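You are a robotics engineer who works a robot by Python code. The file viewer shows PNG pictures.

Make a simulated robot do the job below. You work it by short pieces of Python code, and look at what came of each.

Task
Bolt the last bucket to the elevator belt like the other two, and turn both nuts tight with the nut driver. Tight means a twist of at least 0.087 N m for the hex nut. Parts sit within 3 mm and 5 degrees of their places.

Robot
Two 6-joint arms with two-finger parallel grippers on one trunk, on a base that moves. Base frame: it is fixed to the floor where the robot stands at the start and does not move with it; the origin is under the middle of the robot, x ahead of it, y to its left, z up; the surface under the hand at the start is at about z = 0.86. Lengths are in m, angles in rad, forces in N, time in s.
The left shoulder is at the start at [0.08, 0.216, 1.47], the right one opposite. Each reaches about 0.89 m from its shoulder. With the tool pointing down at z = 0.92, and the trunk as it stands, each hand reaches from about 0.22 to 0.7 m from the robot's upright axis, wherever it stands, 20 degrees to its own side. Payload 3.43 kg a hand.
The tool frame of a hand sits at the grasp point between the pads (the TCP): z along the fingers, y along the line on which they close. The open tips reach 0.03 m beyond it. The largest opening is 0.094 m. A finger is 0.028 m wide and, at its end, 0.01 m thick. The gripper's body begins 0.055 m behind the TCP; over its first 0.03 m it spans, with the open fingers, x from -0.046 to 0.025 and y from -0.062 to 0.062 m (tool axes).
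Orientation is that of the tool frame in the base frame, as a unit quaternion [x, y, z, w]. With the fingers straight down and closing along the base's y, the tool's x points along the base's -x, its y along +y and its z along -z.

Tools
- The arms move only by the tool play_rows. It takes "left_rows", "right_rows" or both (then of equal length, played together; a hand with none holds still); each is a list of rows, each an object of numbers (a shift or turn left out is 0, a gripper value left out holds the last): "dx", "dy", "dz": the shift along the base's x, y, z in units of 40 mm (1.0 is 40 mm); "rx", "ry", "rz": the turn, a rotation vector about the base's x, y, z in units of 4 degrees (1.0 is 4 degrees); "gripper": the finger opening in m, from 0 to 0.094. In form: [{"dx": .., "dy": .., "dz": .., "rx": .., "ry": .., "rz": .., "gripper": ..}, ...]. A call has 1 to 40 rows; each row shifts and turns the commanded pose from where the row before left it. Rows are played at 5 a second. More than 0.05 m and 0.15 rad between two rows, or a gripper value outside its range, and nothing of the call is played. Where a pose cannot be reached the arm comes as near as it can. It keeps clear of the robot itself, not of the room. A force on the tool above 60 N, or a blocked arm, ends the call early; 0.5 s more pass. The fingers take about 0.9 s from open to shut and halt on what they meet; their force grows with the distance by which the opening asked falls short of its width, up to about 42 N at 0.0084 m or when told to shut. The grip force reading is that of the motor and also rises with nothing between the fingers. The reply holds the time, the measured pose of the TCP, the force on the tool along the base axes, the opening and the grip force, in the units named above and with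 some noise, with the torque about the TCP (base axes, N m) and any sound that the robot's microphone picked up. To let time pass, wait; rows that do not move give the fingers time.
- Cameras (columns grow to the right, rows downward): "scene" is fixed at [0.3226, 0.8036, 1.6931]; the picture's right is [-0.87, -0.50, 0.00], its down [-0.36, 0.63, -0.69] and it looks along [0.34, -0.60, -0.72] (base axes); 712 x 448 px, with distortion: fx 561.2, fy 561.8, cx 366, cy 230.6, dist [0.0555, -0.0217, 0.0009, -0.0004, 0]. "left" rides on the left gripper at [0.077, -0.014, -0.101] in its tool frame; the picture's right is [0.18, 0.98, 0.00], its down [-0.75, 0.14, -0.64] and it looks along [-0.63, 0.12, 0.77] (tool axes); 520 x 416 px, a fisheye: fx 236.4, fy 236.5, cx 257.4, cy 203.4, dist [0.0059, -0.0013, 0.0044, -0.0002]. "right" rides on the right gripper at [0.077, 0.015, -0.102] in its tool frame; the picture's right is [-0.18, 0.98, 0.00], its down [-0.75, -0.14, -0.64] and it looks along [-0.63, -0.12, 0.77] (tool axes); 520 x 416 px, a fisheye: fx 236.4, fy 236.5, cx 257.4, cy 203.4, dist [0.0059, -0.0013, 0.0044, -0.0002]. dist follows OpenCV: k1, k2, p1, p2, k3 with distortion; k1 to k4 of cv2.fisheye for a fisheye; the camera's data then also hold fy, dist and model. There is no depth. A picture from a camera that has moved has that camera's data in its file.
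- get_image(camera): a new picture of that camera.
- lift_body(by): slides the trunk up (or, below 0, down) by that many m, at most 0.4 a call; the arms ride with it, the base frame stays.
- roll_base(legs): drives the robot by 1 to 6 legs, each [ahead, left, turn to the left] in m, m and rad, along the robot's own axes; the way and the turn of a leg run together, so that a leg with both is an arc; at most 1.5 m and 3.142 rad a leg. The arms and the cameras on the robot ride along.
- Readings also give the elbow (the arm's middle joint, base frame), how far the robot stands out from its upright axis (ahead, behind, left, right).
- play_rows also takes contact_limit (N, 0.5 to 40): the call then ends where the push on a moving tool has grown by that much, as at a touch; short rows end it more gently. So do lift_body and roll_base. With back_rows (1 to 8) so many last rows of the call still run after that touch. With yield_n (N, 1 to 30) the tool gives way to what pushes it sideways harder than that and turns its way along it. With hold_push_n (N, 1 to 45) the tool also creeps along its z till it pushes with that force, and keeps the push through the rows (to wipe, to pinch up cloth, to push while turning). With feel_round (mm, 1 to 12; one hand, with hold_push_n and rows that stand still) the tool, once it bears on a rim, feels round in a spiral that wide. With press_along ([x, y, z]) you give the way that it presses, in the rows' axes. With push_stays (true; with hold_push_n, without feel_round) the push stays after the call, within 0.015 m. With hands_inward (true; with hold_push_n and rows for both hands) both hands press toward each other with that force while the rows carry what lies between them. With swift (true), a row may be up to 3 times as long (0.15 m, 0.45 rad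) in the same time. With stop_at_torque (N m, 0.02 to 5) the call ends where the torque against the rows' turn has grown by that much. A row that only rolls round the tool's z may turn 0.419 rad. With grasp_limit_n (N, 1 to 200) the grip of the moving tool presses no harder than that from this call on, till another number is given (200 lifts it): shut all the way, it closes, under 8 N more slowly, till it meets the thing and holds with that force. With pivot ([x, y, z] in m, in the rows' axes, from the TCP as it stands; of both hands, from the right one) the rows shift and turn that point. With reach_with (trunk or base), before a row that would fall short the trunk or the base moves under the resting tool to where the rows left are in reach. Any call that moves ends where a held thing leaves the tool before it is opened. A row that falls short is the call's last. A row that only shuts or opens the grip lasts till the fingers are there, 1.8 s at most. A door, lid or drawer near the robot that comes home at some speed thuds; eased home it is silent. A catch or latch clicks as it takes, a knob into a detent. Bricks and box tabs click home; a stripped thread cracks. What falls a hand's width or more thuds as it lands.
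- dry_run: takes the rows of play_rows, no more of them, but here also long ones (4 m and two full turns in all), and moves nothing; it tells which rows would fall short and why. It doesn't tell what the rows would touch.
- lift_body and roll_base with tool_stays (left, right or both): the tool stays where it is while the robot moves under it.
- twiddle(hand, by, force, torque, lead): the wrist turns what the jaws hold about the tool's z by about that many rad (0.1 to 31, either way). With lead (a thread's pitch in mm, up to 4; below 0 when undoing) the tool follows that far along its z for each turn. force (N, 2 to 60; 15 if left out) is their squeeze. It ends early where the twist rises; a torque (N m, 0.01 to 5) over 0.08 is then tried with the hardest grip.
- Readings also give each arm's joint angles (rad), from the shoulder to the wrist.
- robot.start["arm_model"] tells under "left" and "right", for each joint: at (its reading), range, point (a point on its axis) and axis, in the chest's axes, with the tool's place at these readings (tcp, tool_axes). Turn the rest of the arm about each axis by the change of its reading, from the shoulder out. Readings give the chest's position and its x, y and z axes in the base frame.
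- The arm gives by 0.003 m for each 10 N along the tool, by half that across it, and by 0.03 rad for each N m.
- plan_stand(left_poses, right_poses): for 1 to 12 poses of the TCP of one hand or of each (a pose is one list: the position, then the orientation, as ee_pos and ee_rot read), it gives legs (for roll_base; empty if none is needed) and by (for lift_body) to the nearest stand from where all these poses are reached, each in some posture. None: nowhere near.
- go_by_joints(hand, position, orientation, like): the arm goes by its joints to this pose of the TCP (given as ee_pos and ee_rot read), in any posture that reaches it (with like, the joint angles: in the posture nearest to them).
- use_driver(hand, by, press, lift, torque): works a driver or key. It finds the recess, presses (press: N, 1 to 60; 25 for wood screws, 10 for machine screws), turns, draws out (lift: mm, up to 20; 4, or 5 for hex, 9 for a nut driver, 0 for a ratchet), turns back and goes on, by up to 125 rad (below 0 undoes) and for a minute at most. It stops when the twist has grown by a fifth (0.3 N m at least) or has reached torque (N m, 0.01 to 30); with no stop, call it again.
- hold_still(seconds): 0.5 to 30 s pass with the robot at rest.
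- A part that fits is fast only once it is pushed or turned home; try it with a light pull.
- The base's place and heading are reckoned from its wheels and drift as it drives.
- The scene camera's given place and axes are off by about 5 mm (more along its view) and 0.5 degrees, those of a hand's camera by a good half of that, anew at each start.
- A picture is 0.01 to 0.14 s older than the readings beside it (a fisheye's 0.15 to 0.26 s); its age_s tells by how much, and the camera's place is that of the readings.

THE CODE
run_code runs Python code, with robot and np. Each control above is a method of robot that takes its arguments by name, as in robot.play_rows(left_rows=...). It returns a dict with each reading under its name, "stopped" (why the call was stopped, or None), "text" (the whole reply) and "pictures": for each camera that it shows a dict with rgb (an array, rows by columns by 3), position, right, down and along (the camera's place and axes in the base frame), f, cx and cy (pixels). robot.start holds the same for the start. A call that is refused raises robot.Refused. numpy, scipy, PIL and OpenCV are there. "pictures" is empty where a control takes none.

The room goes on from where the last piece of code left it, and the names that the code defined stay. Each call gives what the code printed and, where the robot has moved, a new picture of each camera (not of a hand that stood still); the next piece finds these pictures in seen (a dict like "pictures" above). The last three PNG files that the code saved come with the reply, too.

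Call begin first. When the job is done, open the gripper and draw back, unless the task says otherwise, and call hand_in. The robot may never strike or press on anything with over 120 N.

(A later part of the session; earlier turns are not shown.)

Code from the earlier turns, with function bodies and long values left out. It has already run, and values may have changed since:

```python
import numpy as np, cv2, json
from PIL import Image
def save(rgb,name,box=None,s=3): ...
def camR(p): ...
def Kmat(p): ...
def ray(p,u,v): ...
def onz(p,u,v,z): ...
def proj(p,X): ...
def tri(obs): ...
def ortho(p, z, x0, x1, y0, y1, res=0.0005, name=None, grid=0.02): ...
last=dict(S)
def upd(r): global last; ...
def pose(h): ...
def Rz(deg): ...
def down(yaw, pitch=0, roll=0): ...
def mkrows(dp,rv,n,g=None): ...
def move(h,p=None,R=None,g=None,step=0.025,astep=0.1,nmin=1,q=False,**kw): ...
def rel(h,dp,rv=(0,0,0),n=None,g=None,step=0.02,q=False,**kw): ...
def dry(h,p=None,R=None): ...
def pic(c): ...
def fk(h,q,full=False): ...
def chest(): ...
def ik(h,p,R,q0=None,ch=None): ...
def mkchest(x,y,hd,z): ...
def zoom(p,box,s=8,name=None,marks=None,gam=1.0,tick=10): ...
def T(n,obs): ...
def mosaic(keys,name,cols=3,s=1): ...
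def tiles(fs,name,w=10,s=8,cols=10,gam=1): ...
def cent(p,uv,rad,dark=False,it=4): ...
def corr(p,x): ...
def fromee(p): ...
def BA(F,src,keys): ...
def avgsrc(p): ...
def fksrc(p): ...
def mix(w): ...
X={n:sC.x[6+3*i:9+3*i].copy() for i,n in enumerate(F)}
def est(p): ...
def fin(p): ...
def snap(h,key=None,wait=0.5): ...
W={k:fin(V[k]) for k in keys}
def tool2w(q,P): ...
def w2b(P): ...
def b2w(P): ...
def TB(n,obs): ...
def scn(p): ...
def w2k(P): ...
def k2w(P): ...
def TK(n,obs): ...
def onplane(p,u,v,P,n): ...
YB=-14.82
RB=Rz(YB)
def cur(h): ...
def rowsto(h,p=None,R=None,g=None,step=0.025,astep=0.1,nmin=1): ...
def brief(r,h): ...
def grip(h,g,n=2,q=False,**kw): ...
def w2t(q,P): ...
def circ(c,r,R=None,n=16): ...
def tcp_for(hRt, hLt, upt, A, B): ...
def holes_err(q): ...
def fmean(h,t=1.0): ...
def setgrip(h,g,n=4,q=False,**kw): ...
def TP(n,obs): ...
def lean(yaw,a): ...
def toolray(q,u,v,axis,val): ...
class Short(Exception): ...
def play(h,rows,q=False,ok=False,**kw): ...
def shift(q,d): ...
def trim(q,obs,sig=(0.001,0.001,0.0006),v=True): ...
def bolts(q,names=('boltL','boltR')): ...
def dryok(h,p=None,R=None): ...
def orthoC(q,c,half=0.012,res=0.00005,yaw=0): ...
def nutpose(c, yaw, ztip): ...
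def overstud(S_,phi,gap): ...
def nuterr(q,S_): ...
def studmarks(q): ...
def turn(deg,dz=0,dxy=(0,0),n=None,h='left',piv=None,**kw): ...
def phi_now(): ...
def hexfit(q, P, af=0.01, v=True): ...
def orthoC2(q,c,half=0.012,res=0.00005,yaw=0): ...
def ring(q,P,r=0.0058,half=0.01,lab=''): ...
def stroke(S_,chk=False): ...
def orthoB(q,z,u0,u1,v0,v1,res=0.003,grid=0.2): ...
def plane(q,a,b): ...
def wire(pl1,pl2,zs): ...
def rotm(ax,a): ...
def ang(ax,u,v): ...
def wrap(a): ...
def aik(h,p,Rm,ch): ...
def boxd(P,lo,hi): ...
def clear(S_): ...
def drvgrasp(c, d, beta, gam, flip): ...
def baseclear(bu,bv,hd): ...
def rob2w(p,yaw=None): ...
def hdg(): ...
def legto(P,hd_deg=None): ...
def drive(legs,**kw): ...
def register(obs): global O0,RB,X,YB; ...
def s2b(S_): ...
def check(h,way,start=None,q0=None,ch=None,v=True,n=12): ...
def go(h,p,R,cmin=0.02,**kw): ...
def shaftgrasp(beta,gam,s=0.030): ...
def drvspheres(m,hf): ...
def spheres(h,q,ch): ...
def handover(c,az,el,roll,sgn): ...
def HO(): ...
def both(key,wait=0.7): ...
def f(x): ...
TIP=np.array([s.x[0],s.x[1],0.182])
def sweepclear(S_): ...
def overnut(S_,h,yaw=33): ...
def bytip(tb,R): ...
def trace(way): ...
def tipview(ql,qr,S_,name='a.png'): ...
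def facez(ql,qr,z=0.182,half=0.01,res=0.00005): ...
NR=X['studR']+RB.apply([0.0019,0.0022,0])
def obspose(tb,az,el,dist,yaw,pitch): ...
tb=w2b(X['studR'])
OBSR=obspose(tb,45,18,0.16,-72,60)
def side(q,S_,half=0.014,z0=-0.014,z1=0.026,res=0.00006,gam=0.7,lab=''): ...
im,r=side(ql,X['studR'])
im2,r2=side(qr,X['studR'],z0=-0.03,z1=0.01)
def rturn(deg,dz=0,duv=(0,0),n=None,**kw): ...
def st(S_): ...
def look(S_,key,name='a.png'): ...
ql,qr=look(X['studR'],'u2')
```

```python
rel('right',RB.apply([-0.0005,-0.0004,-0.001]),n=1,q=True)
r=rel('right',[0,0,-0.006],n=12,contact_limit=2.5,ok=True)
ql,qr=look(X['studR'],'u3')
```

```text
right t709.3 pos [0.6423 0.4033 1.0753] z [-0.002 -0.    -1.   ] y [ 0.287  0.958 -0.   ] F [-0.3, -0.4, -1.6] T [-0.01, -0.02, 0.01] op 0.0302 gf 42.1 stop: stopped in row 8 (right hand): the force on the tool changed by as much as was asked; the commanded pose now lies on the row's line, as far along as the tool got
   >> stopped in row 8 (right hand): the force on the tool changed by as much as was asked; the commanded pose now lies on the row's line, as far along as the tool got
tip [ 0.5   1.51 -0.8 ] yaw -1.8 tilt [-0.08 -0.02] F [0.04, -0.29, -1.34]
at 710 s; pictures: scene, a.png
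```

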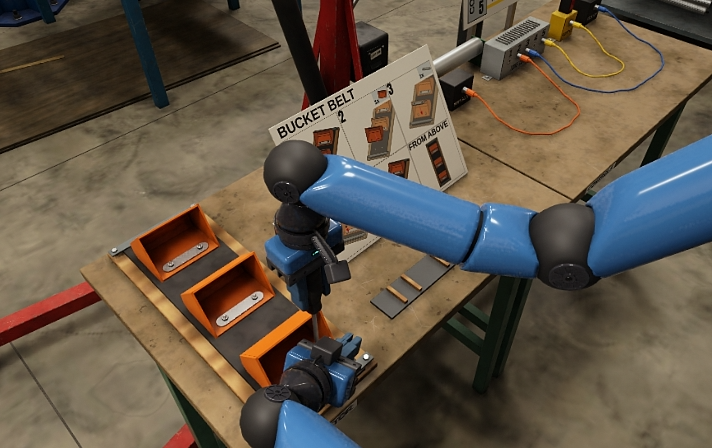

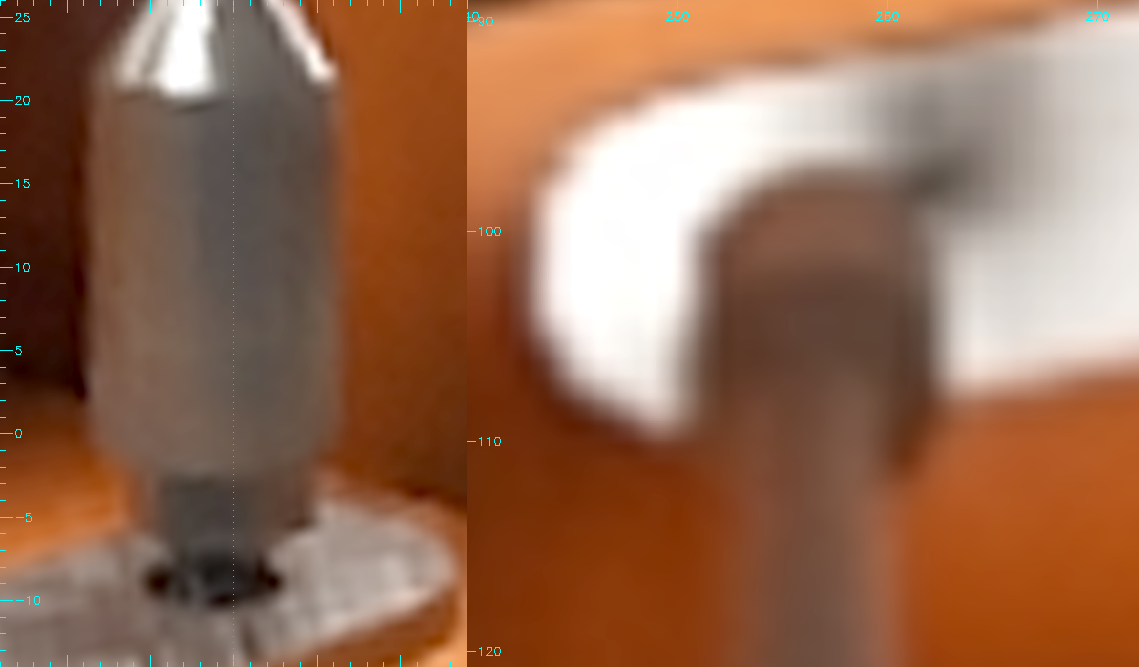

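```python
rel('right',[0,0,0.001],n=1,q=True)
OBSR1=obspose(tb,20,18,0.17,-49,60);OBSR2=obspose(tb,-8,18,0.165,-22,60)
go('left',*OBSR1,cmin=0.0,step=0.01,q=True)
go('left',*OBSR2,cmin=0.0,step=0.01)
ql,qr=look(X['studR'],'u4')
print(side(ql,X['studR'])[1])
```

```text
margin 0.77 jump 0.04 clear board/buckets/bench [0.275 0.013 0.061] q [-0.19 -0.03  0.    1.48  0.95 -0.82 -1.21]
  margin 1.07 jump 0.16 clear board/buckets/bench [0.256 0.035 0.086] q [-0.47 -0.02  0.    1.47  0.   -0.39 -0.01]
left t713.4 pos [0.5947 0.3573 0.9609] z [ 0.694 -0.519 -0.5  ] y [ 0.598  0.802 -0.002] F [-0.1, 0.2, 0.1] T [-0.01, 0.0, -0.02] op 0.0042 gf 0.0 stop: None
tip [-0.21  1.47  1.18] yaw -1.9 tilt [-0.05 -0.  ] F [0.06, -0.15, -0.91]
[ 0.1258 -0.9921  0.    ]
at 714 s; pictures: scene, left, a.png
```

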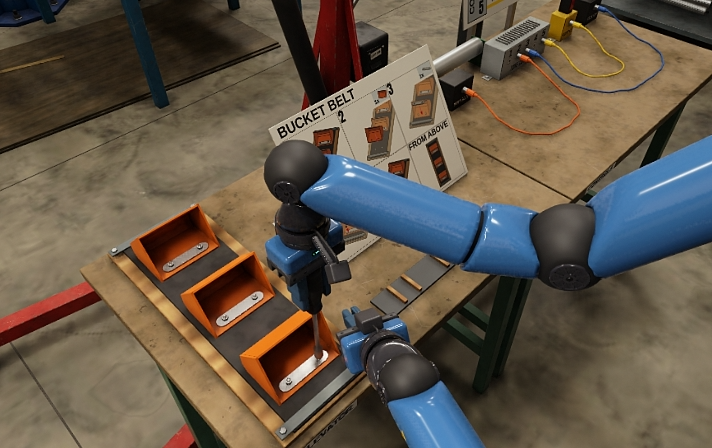

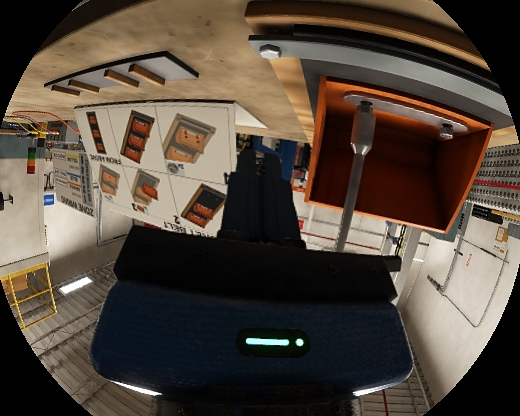

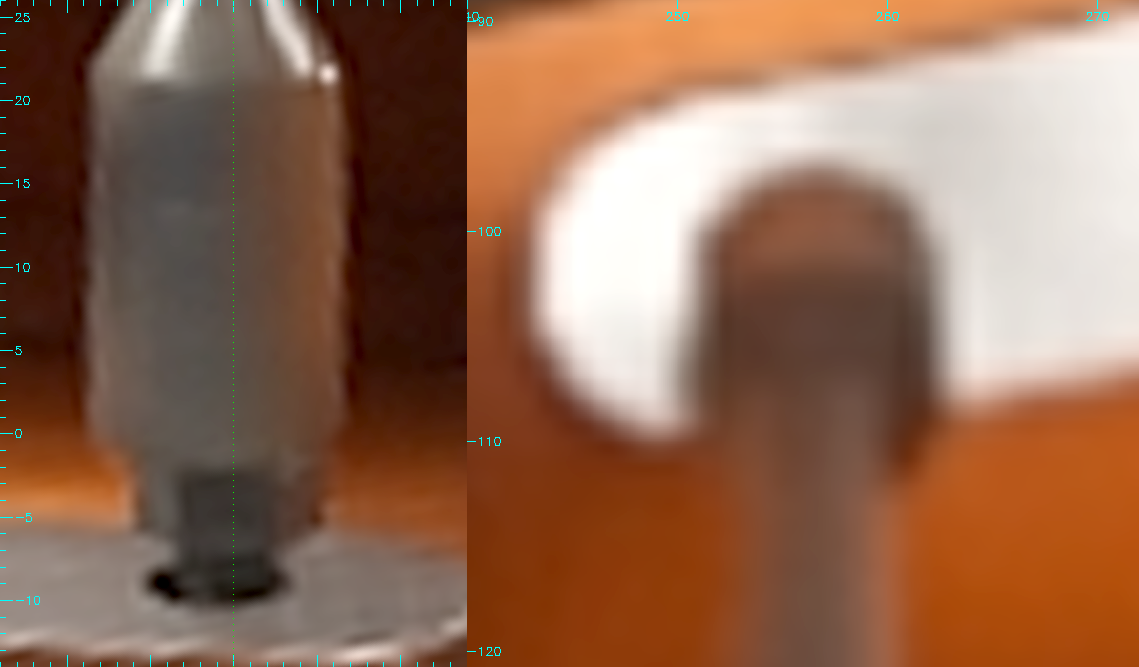

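```python
rturn(1.0,0,(0.0003,-0.0009),n=1,q=True)
ql,qr=look(X['studR'],'u5','b.png')
r=rel('right',[0,0,-0.006],n=12,contact_limit=3,ok=True)
ql,qr=look(X['studR'],'u6')
```

```text
tip [-0.44 -0.13  0.95] yaw -0.9 tilt [-0.06  0.02] F [0.08, -0.36, -0.86]
right t718.5 pos [0.6414 0.4016 1.0724] z [ 0.002  0.004 -1.   ] y [0.27  0.963 0.005] F [0.9, 1.1, -1.0] T [0.15, -0.11, 0.01] op 0.0302 gf 41.6 stop: None
tip [ 1.07  0.43 -3.56] yaw -0.9 tilt [0.08 0.37] F [0.54, 0.86, -1.42]
at 719 s; pictures: scene, right, b.png, a.png
```

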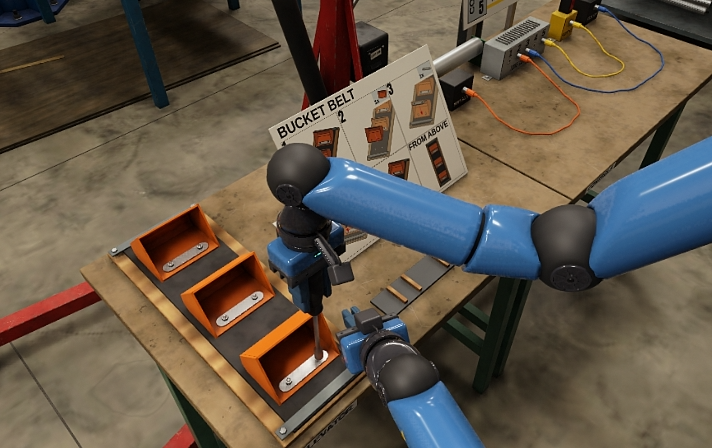

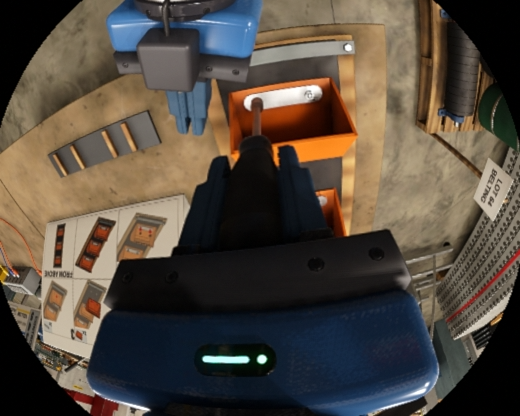

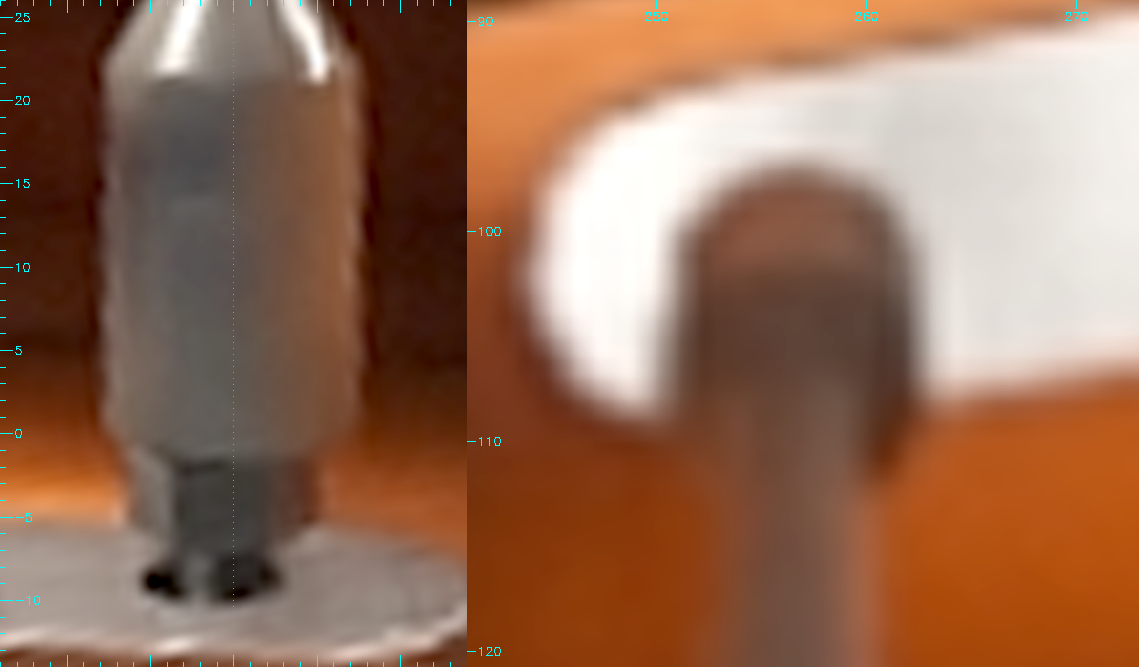

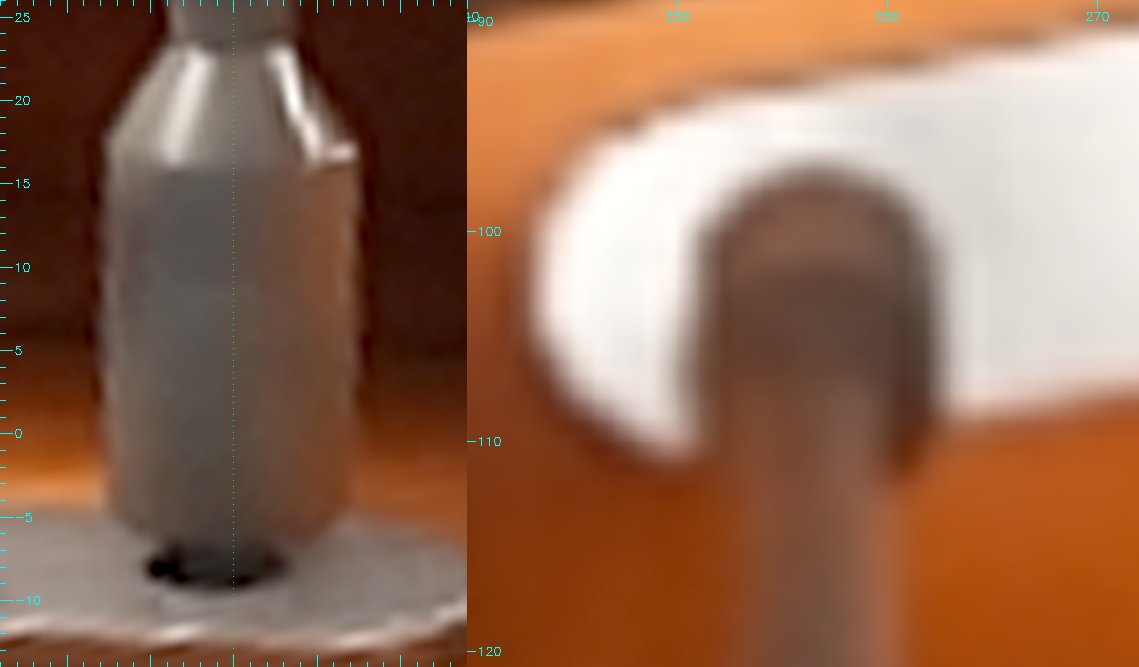

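```python
print(robot.start['arm_model']['right'].keys() if isinstance(robot.start['arm_model']['right'],dict) else '')
am=robot.start['arm_model']['right']
try: print([j['range'] for j in am['joints']])
except Exception as e: print(am)
rel('right',[0.0005,0.001,0],n=1,q=True)
r=rel('right',[0,0,-0.003],n=6,contact_limit=3,ok=True)
ql,qr=look(X['studR'],'u7')
print([k for k in last.keys() if k.startswith('right')])
p_,R_=cur('right');pv=[float(a) for a in R_.apply(TIP)]
for deg in (-130,170):
    print(deg,robot.dry_run(right_rows=mkrows(np.zeros(3),np.array([0,0,np.radians(deg)]),int(abs(deg)/10)))['text'][:500])
```

```text
dict_keys(['at', 'range', 'point', 'axis', 'slides', 'tcp', 'tool_axes'])
{'at': [-0.46705, -0.00035, 0.0, 1.99893, 0.00105, -1.99735, 0.4688], 'range': [[-1.8675, 1.8675], [-1.15192, 2.16421], [0.0, 0.0], [0.03491, 2.56563], [-2.86234, 2.86234], [-2.00713, 2.00713], [-3.00197, 3.00197]], 'point': [[0.0797, -0.2157, 0.1021], [0.0797, -0.2157, 0.0002], [0.0797, -0.2157, -0.1085], [0.1128, -0.1991, -0.3622], [0.209, -0.1505, -0.3537], [0.3844, -0.0621, -0.2641], [0.3845, -0.062, -0.3341]], 'axis': [[0.0002, 0.0, -1.0], [0.4502, -0.8929, 0.0], [0.0, 0.0, 0.0], [0.4502, -0.8929, 0.0], [0.8123, 0.4096, 0.4151], [0.4506, -0.8927, -0.0009], [0.001, 0.0015, -1.0]], 'slides': [False, False, False, False, False, False, False], 'tcp': [0.3847, -0.0618, -0.4691], 'tool_axes': [[-1.0, 0.0014, -0.001], [0.0014, 1.0, 0.0015], [0.001, 0.0015, -1.0]]}
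right t721.2 pos [0.6413 0.402  1.0695] z [ 0.005 -0.    -1.   ] y [0.271 0.963 0.001] F [1.8, 0.0, -1.5] T [-0.03, -0.22, 0.0] op 0.0302 gf 42.0 stop: None
tip [ 1.11  0.08 -6.84] yaw -0.9 tilt [0.26 0.05] F [1.14, -0.47, -0.9]
['right_ee_pos', 'right_ee_rot', 'right_wrist_force', 'right_wrist_torque', 'right_opening', 'right_gripper_force', 'right_joint angles', 'right_elbow', 'right_mean force', "right joints allow a turn about the tool's z of", 'right hand out of reach, approached as far as the arm can']
-130 every row is in reach
170 every row is in reach
at 722 s; pictures: scene, a.png
```

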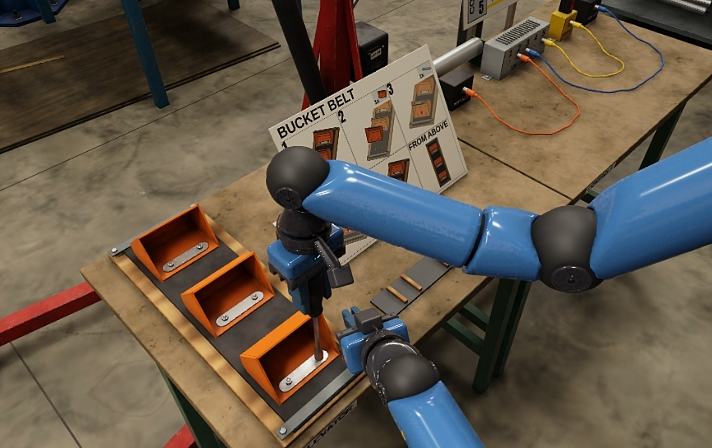

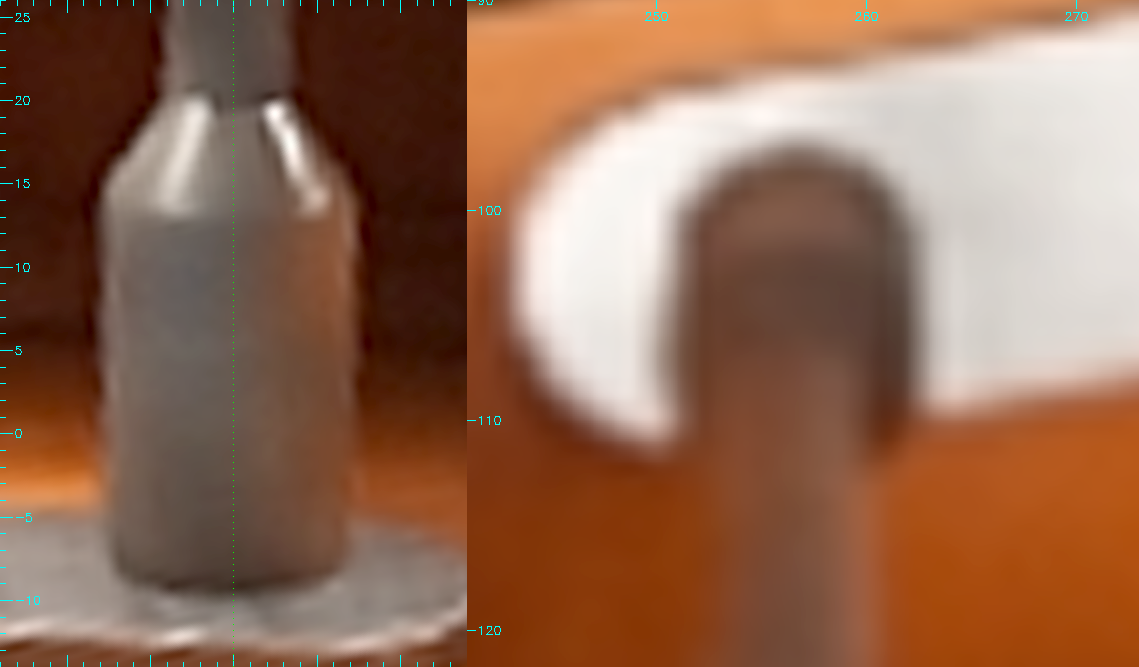

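```python
LOG=[]
def ft(n=3,t=0.5):
    Fs=[];Ts=[]
    for i in range(n):
        upd(robot.hold_still(seconds=t));Fs.append(last['right_mean force']);Ts.append(last['right_wrist_torque'])
    return np.mean(Fs,0),np.mean(Ts,0)
def rep(S_,tag='',n=2):
    F,Tq=ft(n);p_,R_=cur('right');LOG.append((tag,p_,R_,F,Tq))
    print(tag,st(S_),'F',F.round(2),'T',Tq.round(3),'q7 %.2f'%last['right_joint angles'][6]);return F,Tq
rel('right',[0.001,-0.0002,0],n=1,q=True)
rep(X['studR'],'start')
for i in range(2):
    r=rturn(-60,n=8,stop_at_torque=0.15,ok=True,q=True)
    rep(X['studR'],'turn')
    if r['stopped']: break
ql,qr=look(X['studR'],'u8')
```

```text
start tip [ 0.9   0.3  -6.94] yaw -0.9 tilt [-0.03 -0.02] F [ 0.39 -0.55 -1.16] T [-0.005 -0.02   0.015] q7 0.57
turn tip [ 0.85 -0.5  -6.94] yaw -61.0 tilt [-0.09 -0.04] F [-1.11 -0.52  0.29] T [-0.085  0.17   0.025] q7 1.62
turn tip [-0.32 -1.58 -6.87] yaw -121.0 tilt [-0.27  0.05] F [-1.83 -0.24 -1.94] T [-0.04   0.275  0.005] q7 2.67
tip [-0.32 -1.58 -6.87] yaw -121.0 tilt [-0.27  0.05] F [-1.44, -0.03, -1.65]
at 730 s; pictures: scene, right, a.png
```

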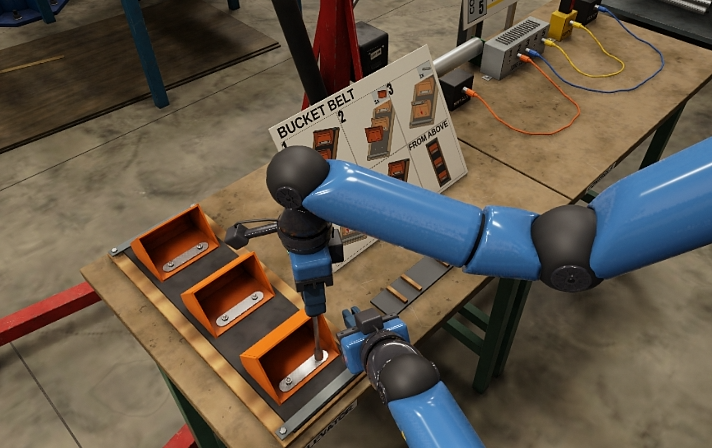

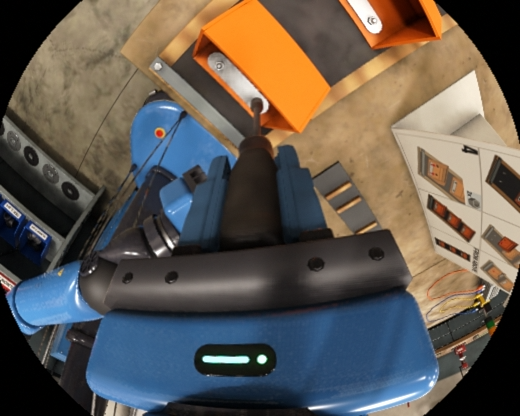

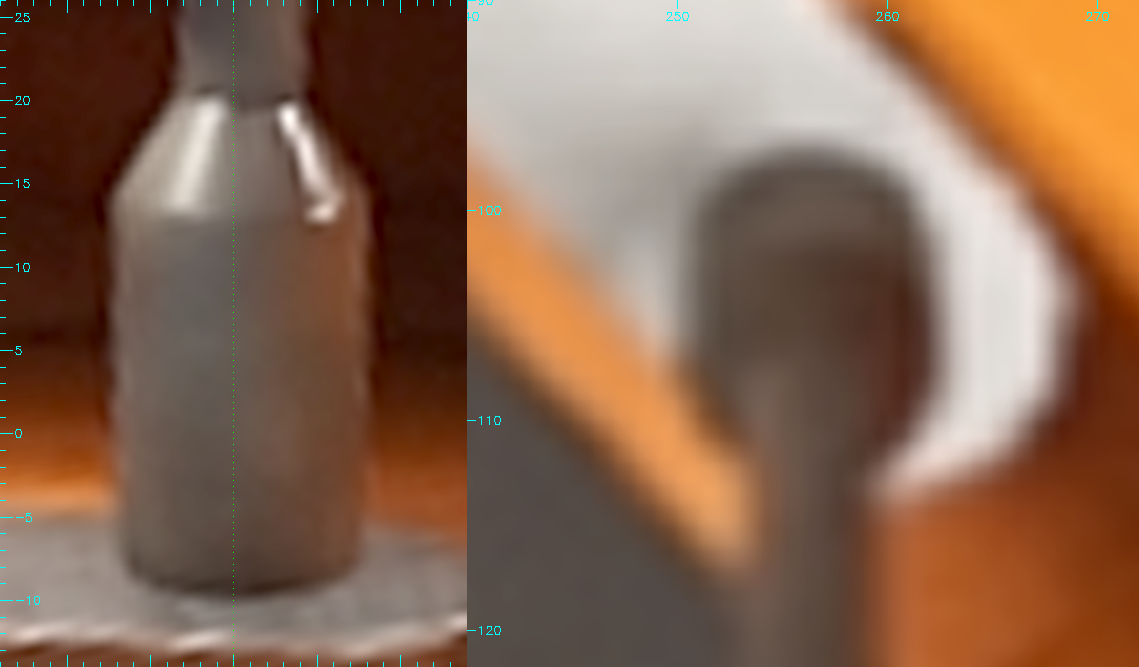

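```python
TIP=np.array([0.0021,0.0013,0.182])
def ryaw():
    y=RB.inv().apply(cur('right')[1].apply([0,1,0]));return np.degrees(np.arctan2(-y[0],y[1]))
def rturn(deg,dz=0,duv=(0,0),n=None,**kw):
    d=RB.apply([duv[0],duv[1],dz]);pv=down(YB+ryaw()).apply(TIP)
    n=n or max(1,int(np.ceil(abs(deg)/7.5)))
    return play('right',mkrows(d,np.array([0,0,np.radians(deg)]),n),pivot=[float(a) for a in pv],**kw)
def ease(S_,thr=0.35,it=3):
    for i in range(it):
        F,Tq=ft(3);Fl=0.35*F[:2]+0.65*np.array([-Tq[1],Tq[0]])/0.182
        if np.linalg.norm(Fl)<thr: break
        rel('right',[*np.clip(Fl*0.001,-0.002,0.002),0],n=1,q=True)
    print('eased',Fl.round(2),st(S_));return Fl
def tipz(S_,n=3):
    zs=[]
    for i in range(n):
        upd(robot.hold_still(seconds=0.5));p_,R_=cur('right');zs.append((p_+R_.apply(TIP)-S_)[2])
    return np.mean(zs)
ease(X['studR'])
rel('right',[0,0,0.010],n=5,q=True)
rturn(303,q=True)
ql,qr=look(X['studR'],'u9')
```

```text
eased [-0.75  0.05] tip [ 1.05  0.15 -7.06] yaw -121.0 tilt [0.33 0.23]
tip [-0.02  0.66  2.52] yaw -177.8 tilt [-0.16 -0.23] F [0.1, 0.07, -1.18]
at 747 s; pictures: scene, right, a.png
```

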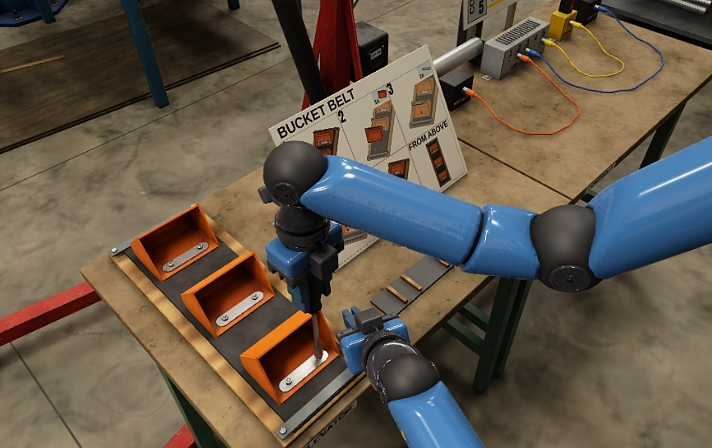

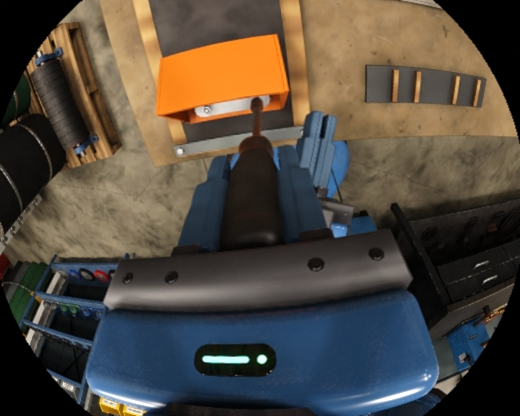

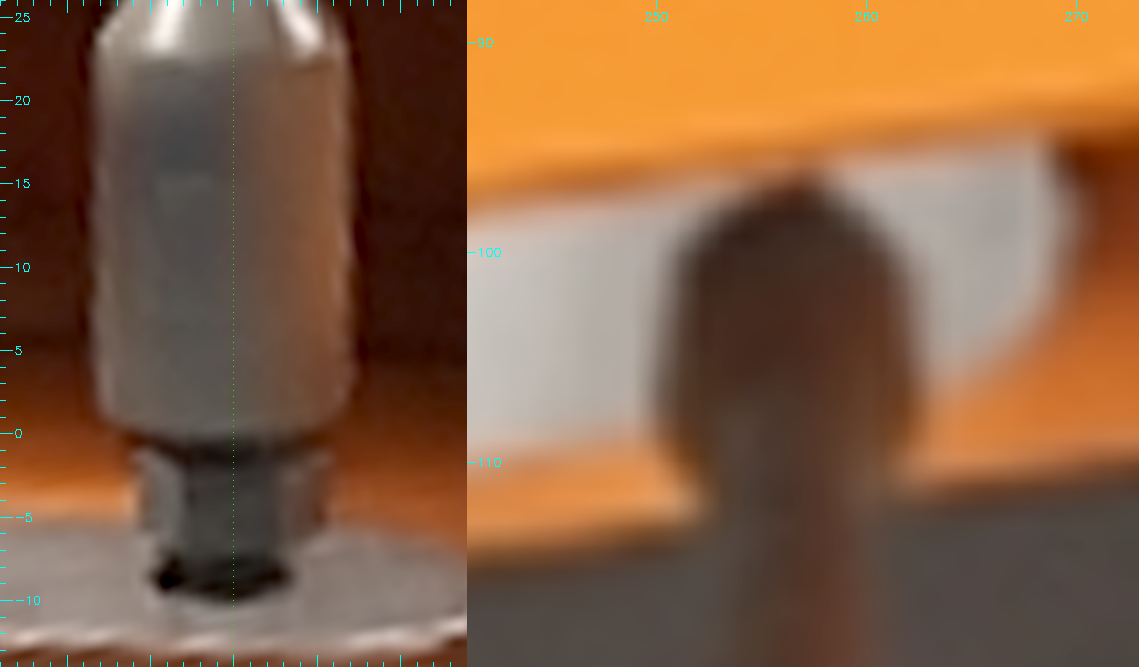

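```python
S_=X['studR']
rel('right',RB.apply([0.0002,-0.0005,-0.001]),n=1,q=True)
r=rel('right',[0,0,-0.0095],n=12,contact_limit=5,ok=True)
rep(S_,'in')
if not r['stopped']:
    for i in range(5):
        r=rturn(-60,n=8,stop_at_torque=0.15,ok=True,q=True)
        rep(S_,'turn')
        if r['stopped']: break
ql,qr=look(S_,'u10')
```

```text
right t750.4 pos [0.6389 0.406  1.0682] z [-0.003 -0.005 -1.   ] y [-0.218 -0.976  0.005] F [-0.9, -1.3, 0.2] T [-0.08, -0.04, 0.01] op 0.0302 gf 41.9 stop: None
in tip [ 0.01  0.05 -7.89] yaw -177.8 tilt [-0.05 -0.28] F [ 0.18 -0.71  1.25] T [-0.075 -0.02  -0.01 ] q7 -2.62
turn tip [-0.16 -0.41 -7.85] yaw 122.0 tilt [-0.1   0.06] F [-0.31  0.1   1.08] T [0.01  0.045 0.015] q7 -1.57
turn tip [-0.36  0.51 -8.44] yaw 62.1 tilt [-0.23 -0.02] F [-0.13  0.24  0.86] T [ 0.02  -0.01  -0.025] q7 -0.53
turn tip [-0.36  1.35 -7.75] yaw 2.1 tilt [0.08 0.19] F [0.85 0.6  0.95] T [ 0.11  -0.115 -0.005] q7 0.52
turn tip [ 0.3   0.62 -8.63] yaw -58.0 tilt [0.07 0.22] F [0.8  0.94 0.89] T [ 0.125 -0.175 -0.01 ] q7 1.56
turn tip [ 0.56  0.9  -8.22] yaw -118.0 tilt [ 0.27 -0.13] F [ 1.15 -0.18  1.36] T [-0.045 -0.155 -0.01 ] q7 2.62
tip [ 0.54  0.89 -8.19] yaw -118.0 tilt [ 0.27 -0.13] F [0.98, -0.42, 1.04]
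at 767 s; pictures: scene, right, a.png
```

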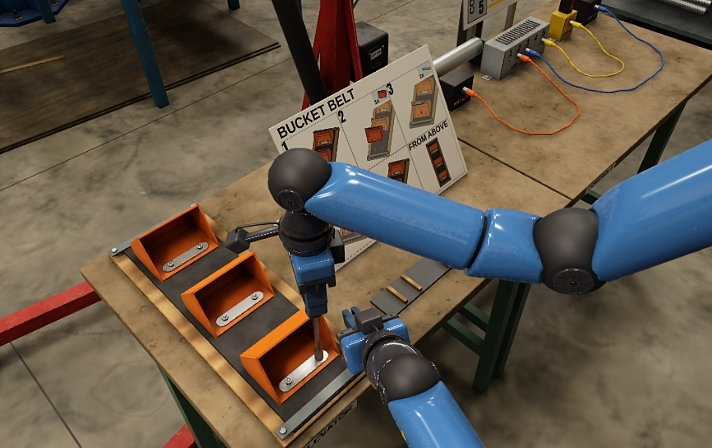

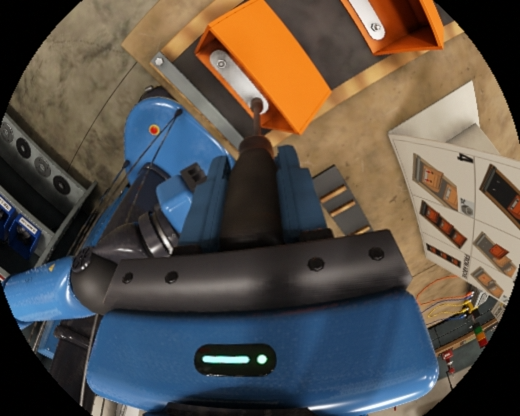

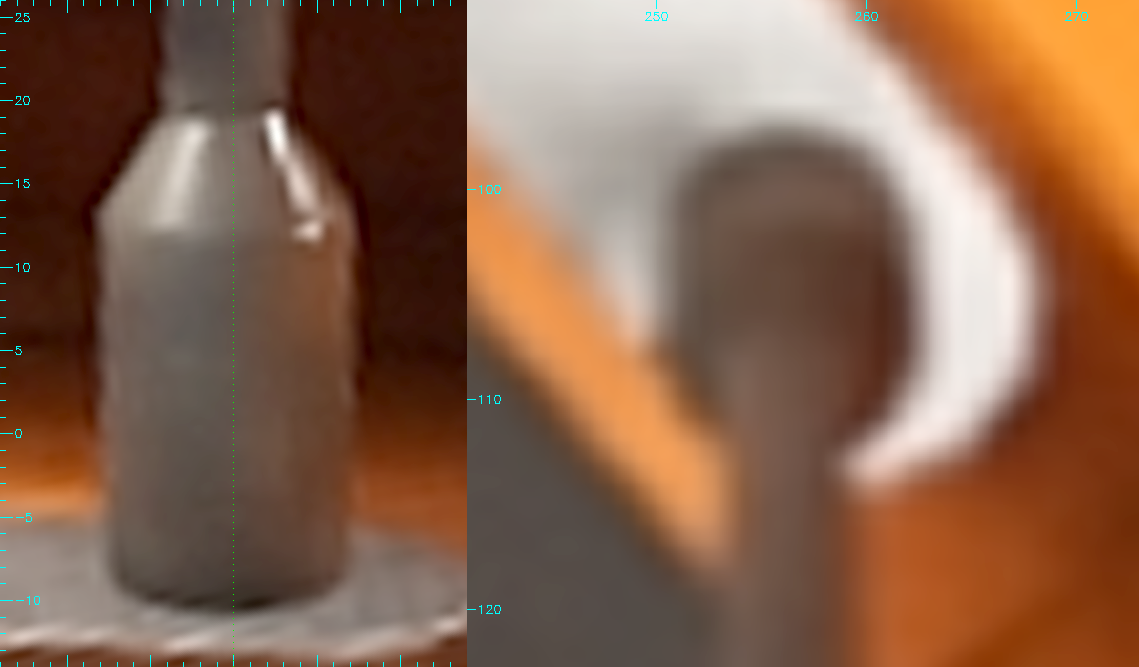

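```python
def back(S_,deg=303,lift=0.0105,dxy=(0,0),key='x',name='b.png'):
    rel('right',[0,0,lift],n=5,q=True)
    rturn(deg,duv=dxy,q=True)
    return look(S_,key,name)
def stroke(S_,depth=0.0102,n=5,tq=0.15):
    rel('right',[0,0,-0.002],n=1,q=True)
    r=rel('right',[0,0,-depth+0.002],n=10,contact_limit=5,ok=True,q=True)
    rep(S_,'in')
    if r['stopped']: return 'notin'
    for i in range(n):
        r=rturn(-60,n=8,stop_at_torque=tq,ok=True,q=True)
        rep(S_,'turn',1)
        if r['stopped']: return 'torque'
    return 'free'
back(S_,dxy=(0.0003,0),key='u11')
print(stroke(S_))
ql,qr=look(S_,'u12')
```

```text
tip [ 0.37 -0.06  1.93] yaw -174.9 tilt [0.02 0.06] F [0.25, 0.2, -1.22]
in tip [ 1.56  0.02 -7.73] yaw -175.0 tilt [ 0.09 -0.09] F [-0.11 -0.56 -1.16] T [-0.105  0.005  0.02 ] q7 -2.67
turn tip [ 0.29 -0.06 -7.94] yaw 125.0 tilt [-0.2   0.08] F [-0.05 -0.32 -1.5 ] T [ 0.01  0.05 -0.02] q7 -1.62
turn tip [-0.09  0.7  -8.09] yaw 65.1 tilt [-0.03  0.04] F [-0.02  0.74 -1.91] T [0.12 0.05 0.02] q7 -0.58
turn tip [ 0.04  1.25 -7.86] yaw 5.2 tilt [-0.29  0.09] F [-0.41  1.1  -1.48] T [ 0.22  0.06 -0.03] q7 0.46
turn tip [ 0.42  0.77 -7.61] yaw -55.1 tilt [ 0.27 -0.08] F [ 0.08  0.47 -1.12] T [ 0.12 -0.1  -0.01] q7 1.51
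turn tip [ 0.89  0.8  -7.21] yaw -115.1 tilt [-0.13  0.04] F [-0.13  0.7  -1.22] T [ 0.11 -0.13 -0.01] q7 2.56
free
tip [ 1.06  0.92 -7.21] yaw -115.0 tilt [-0.09  0.07] F [0.51, 0.72, -0.96]
at 795 s; pictures: scene, right, b.png, a.png
```

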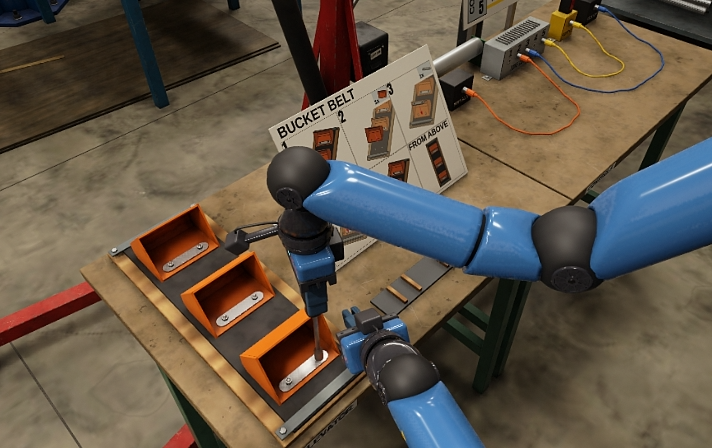

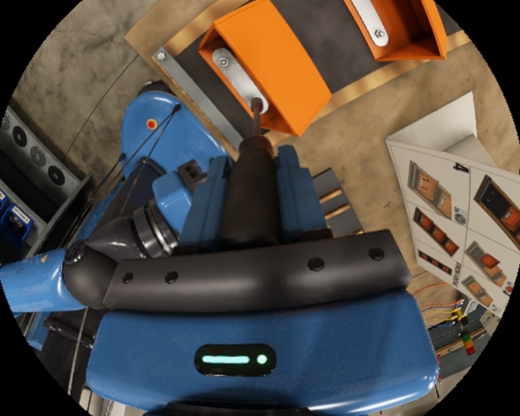

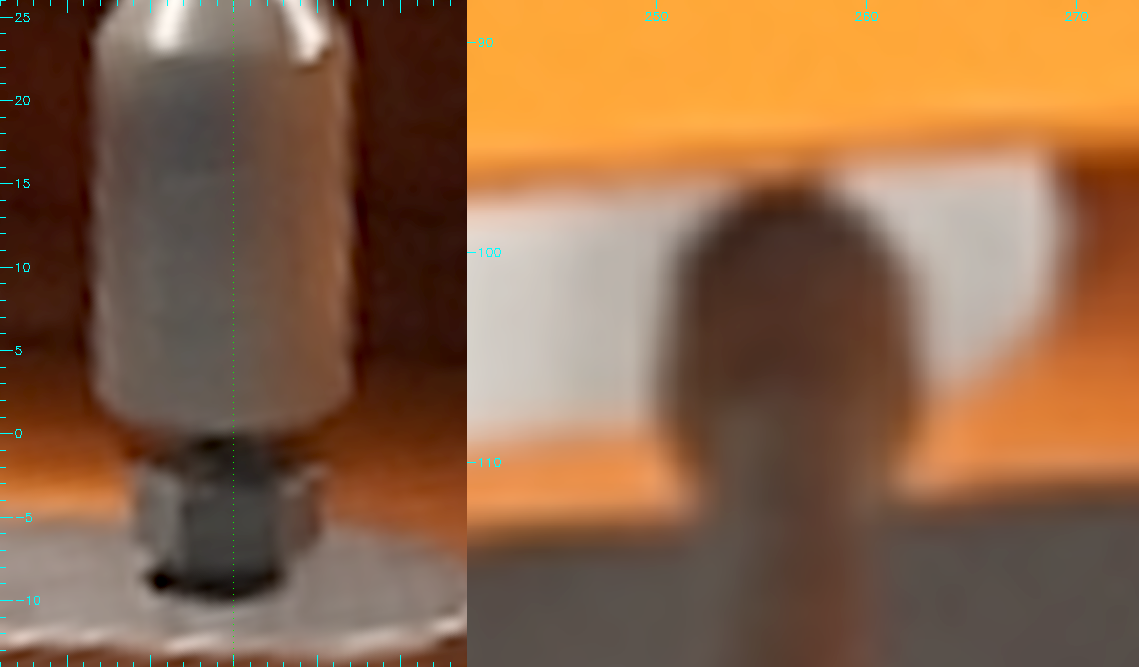

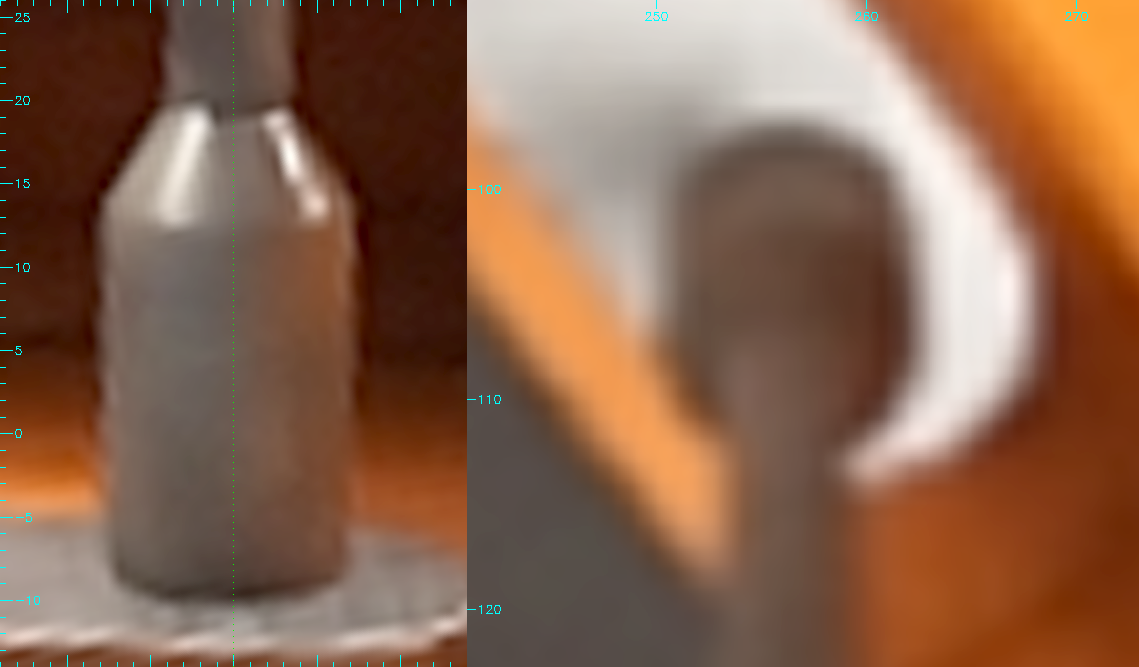

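```python
ql,qr=back(S_,dxy=(0.0,0.0002),key='u13')
ims=[side(W[k+'l'],S_,half=0.009,z0=-0.014,z1=0.004,res=0.00004,gam=0.55,lab=k)[0] for k in ('u5','u11','u13')]
Image.fromarray(np.hstack(ims)).save('a.png')
```

```text
tip [ 0.98 -0.4   2.86] yaw -172.2 tilt [-0.09  0.09] F [-0.06, 0.1, -0.88]
at 806 s; pictures: scene, right, b.png, a.png
```

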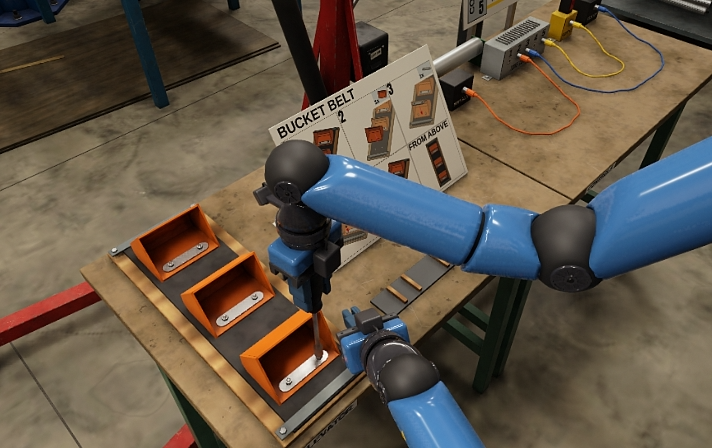

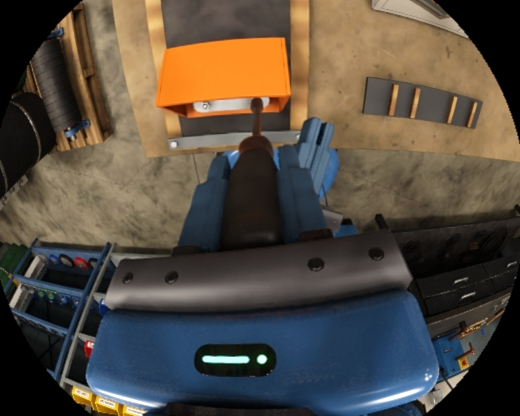

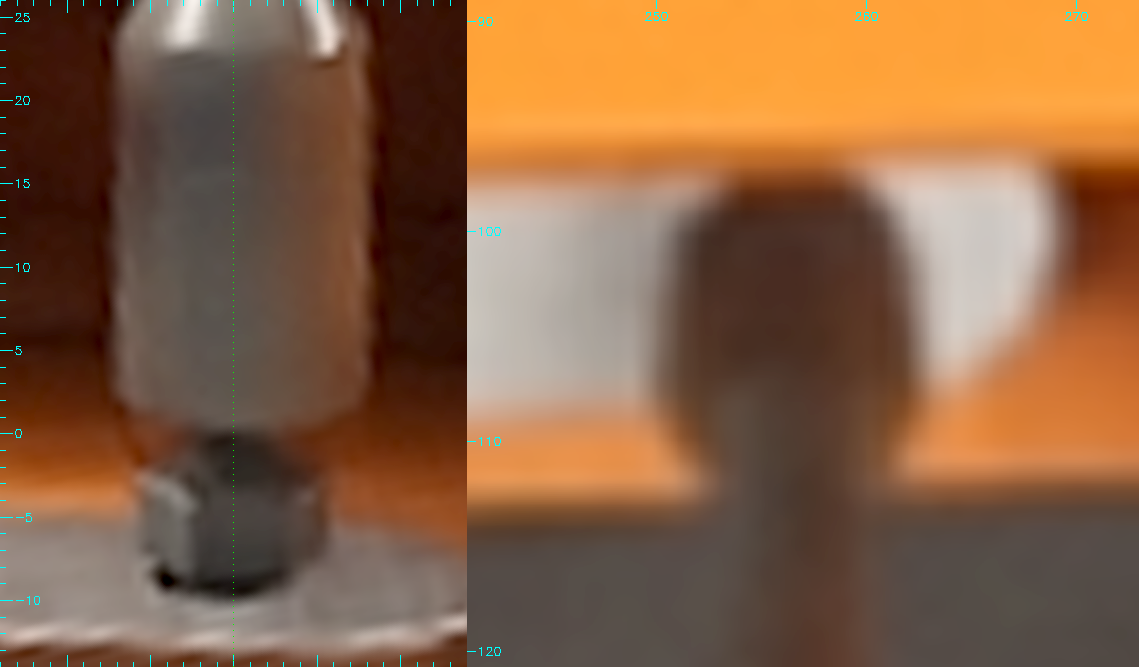

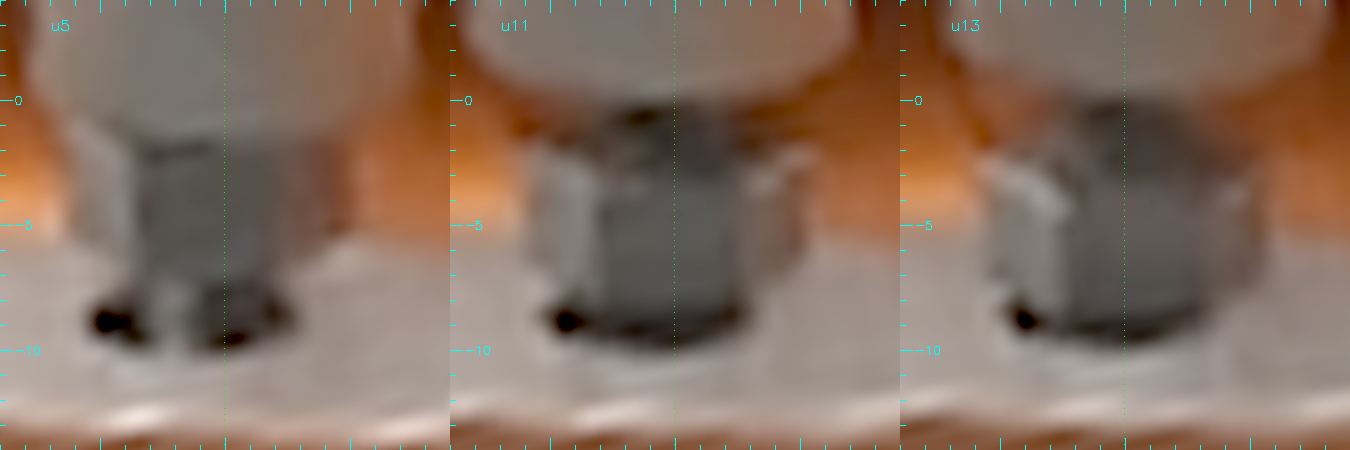

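```python
def stroke(S_,depth=0.0102,n=5,tq=0.15,rows=8,dxy=(0,0)):
    rel('right',RB.apply([dxy[0],dxy[1],-0.002]),n=1,q=True)
    r=rel('right',[0,0,-depth+0.002],n=10,contact_limit=5,ok=True,q=True)
    rep(S_,'in')
    if r['stopped']: return 'notin'
    for i in range(n):
        r=rturn(-60,n=rows,stop_at_torque=tq,ok=True,q=True)
        rep(S_,'turn',1)
        if r['stopped']: return 'torque'
    return 'free'
res=stroke(S_,depth=0.0107,rows=20,tq=0.12,dxy=(0,0.0003));print(res)
if res=='free':
    ql,qr=back(S_,key='u14')
    ims=[side(W[k+'l'],S_,half=0.009,z0=-0.014,z1=0.004,res=0.00004,gam=0.55,lab=k)[0] for k in ('u11','u13','u14')]
    Image.fromarray(np.hstack(ims)).save('a.png')
else: look(S_,'u14')
```

```text
right t808.8 pos [0.6398 0.4049 1.0747] z [-0.002  0.002 -1.   ] y [-0.122 -0.992 -0.001] F [0.6, 0.3, 0.4] T [0.03, 0.0, 0.03] op 0.0302 gf 41.4 stop: stopped in row 8 (right hand): the force on the tool changed by as much as was asked; the commanded pose now lies on the row's line, as far along as the tool got
   >> stopped in row 8 (right hand): the force on the tool changed by as much as was asked; the commanded pose now lies on the row's line, as far along as the tool got
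in tip [ 0.3  -0.87 -2.7 ] yaw -172.3 tilt [-0.11  0.03] F [0.44 0.2  0.73] T [ 0.07  -0.04  -0.015] q7 -2.72
notin
tip [-0.04 -0.96 -2.65] yaw -172.3 tilt [-0.19  0.  ] F [-0.2, 0.08, -0.93]
at 811 s; pictures: scene, right, a.png
```

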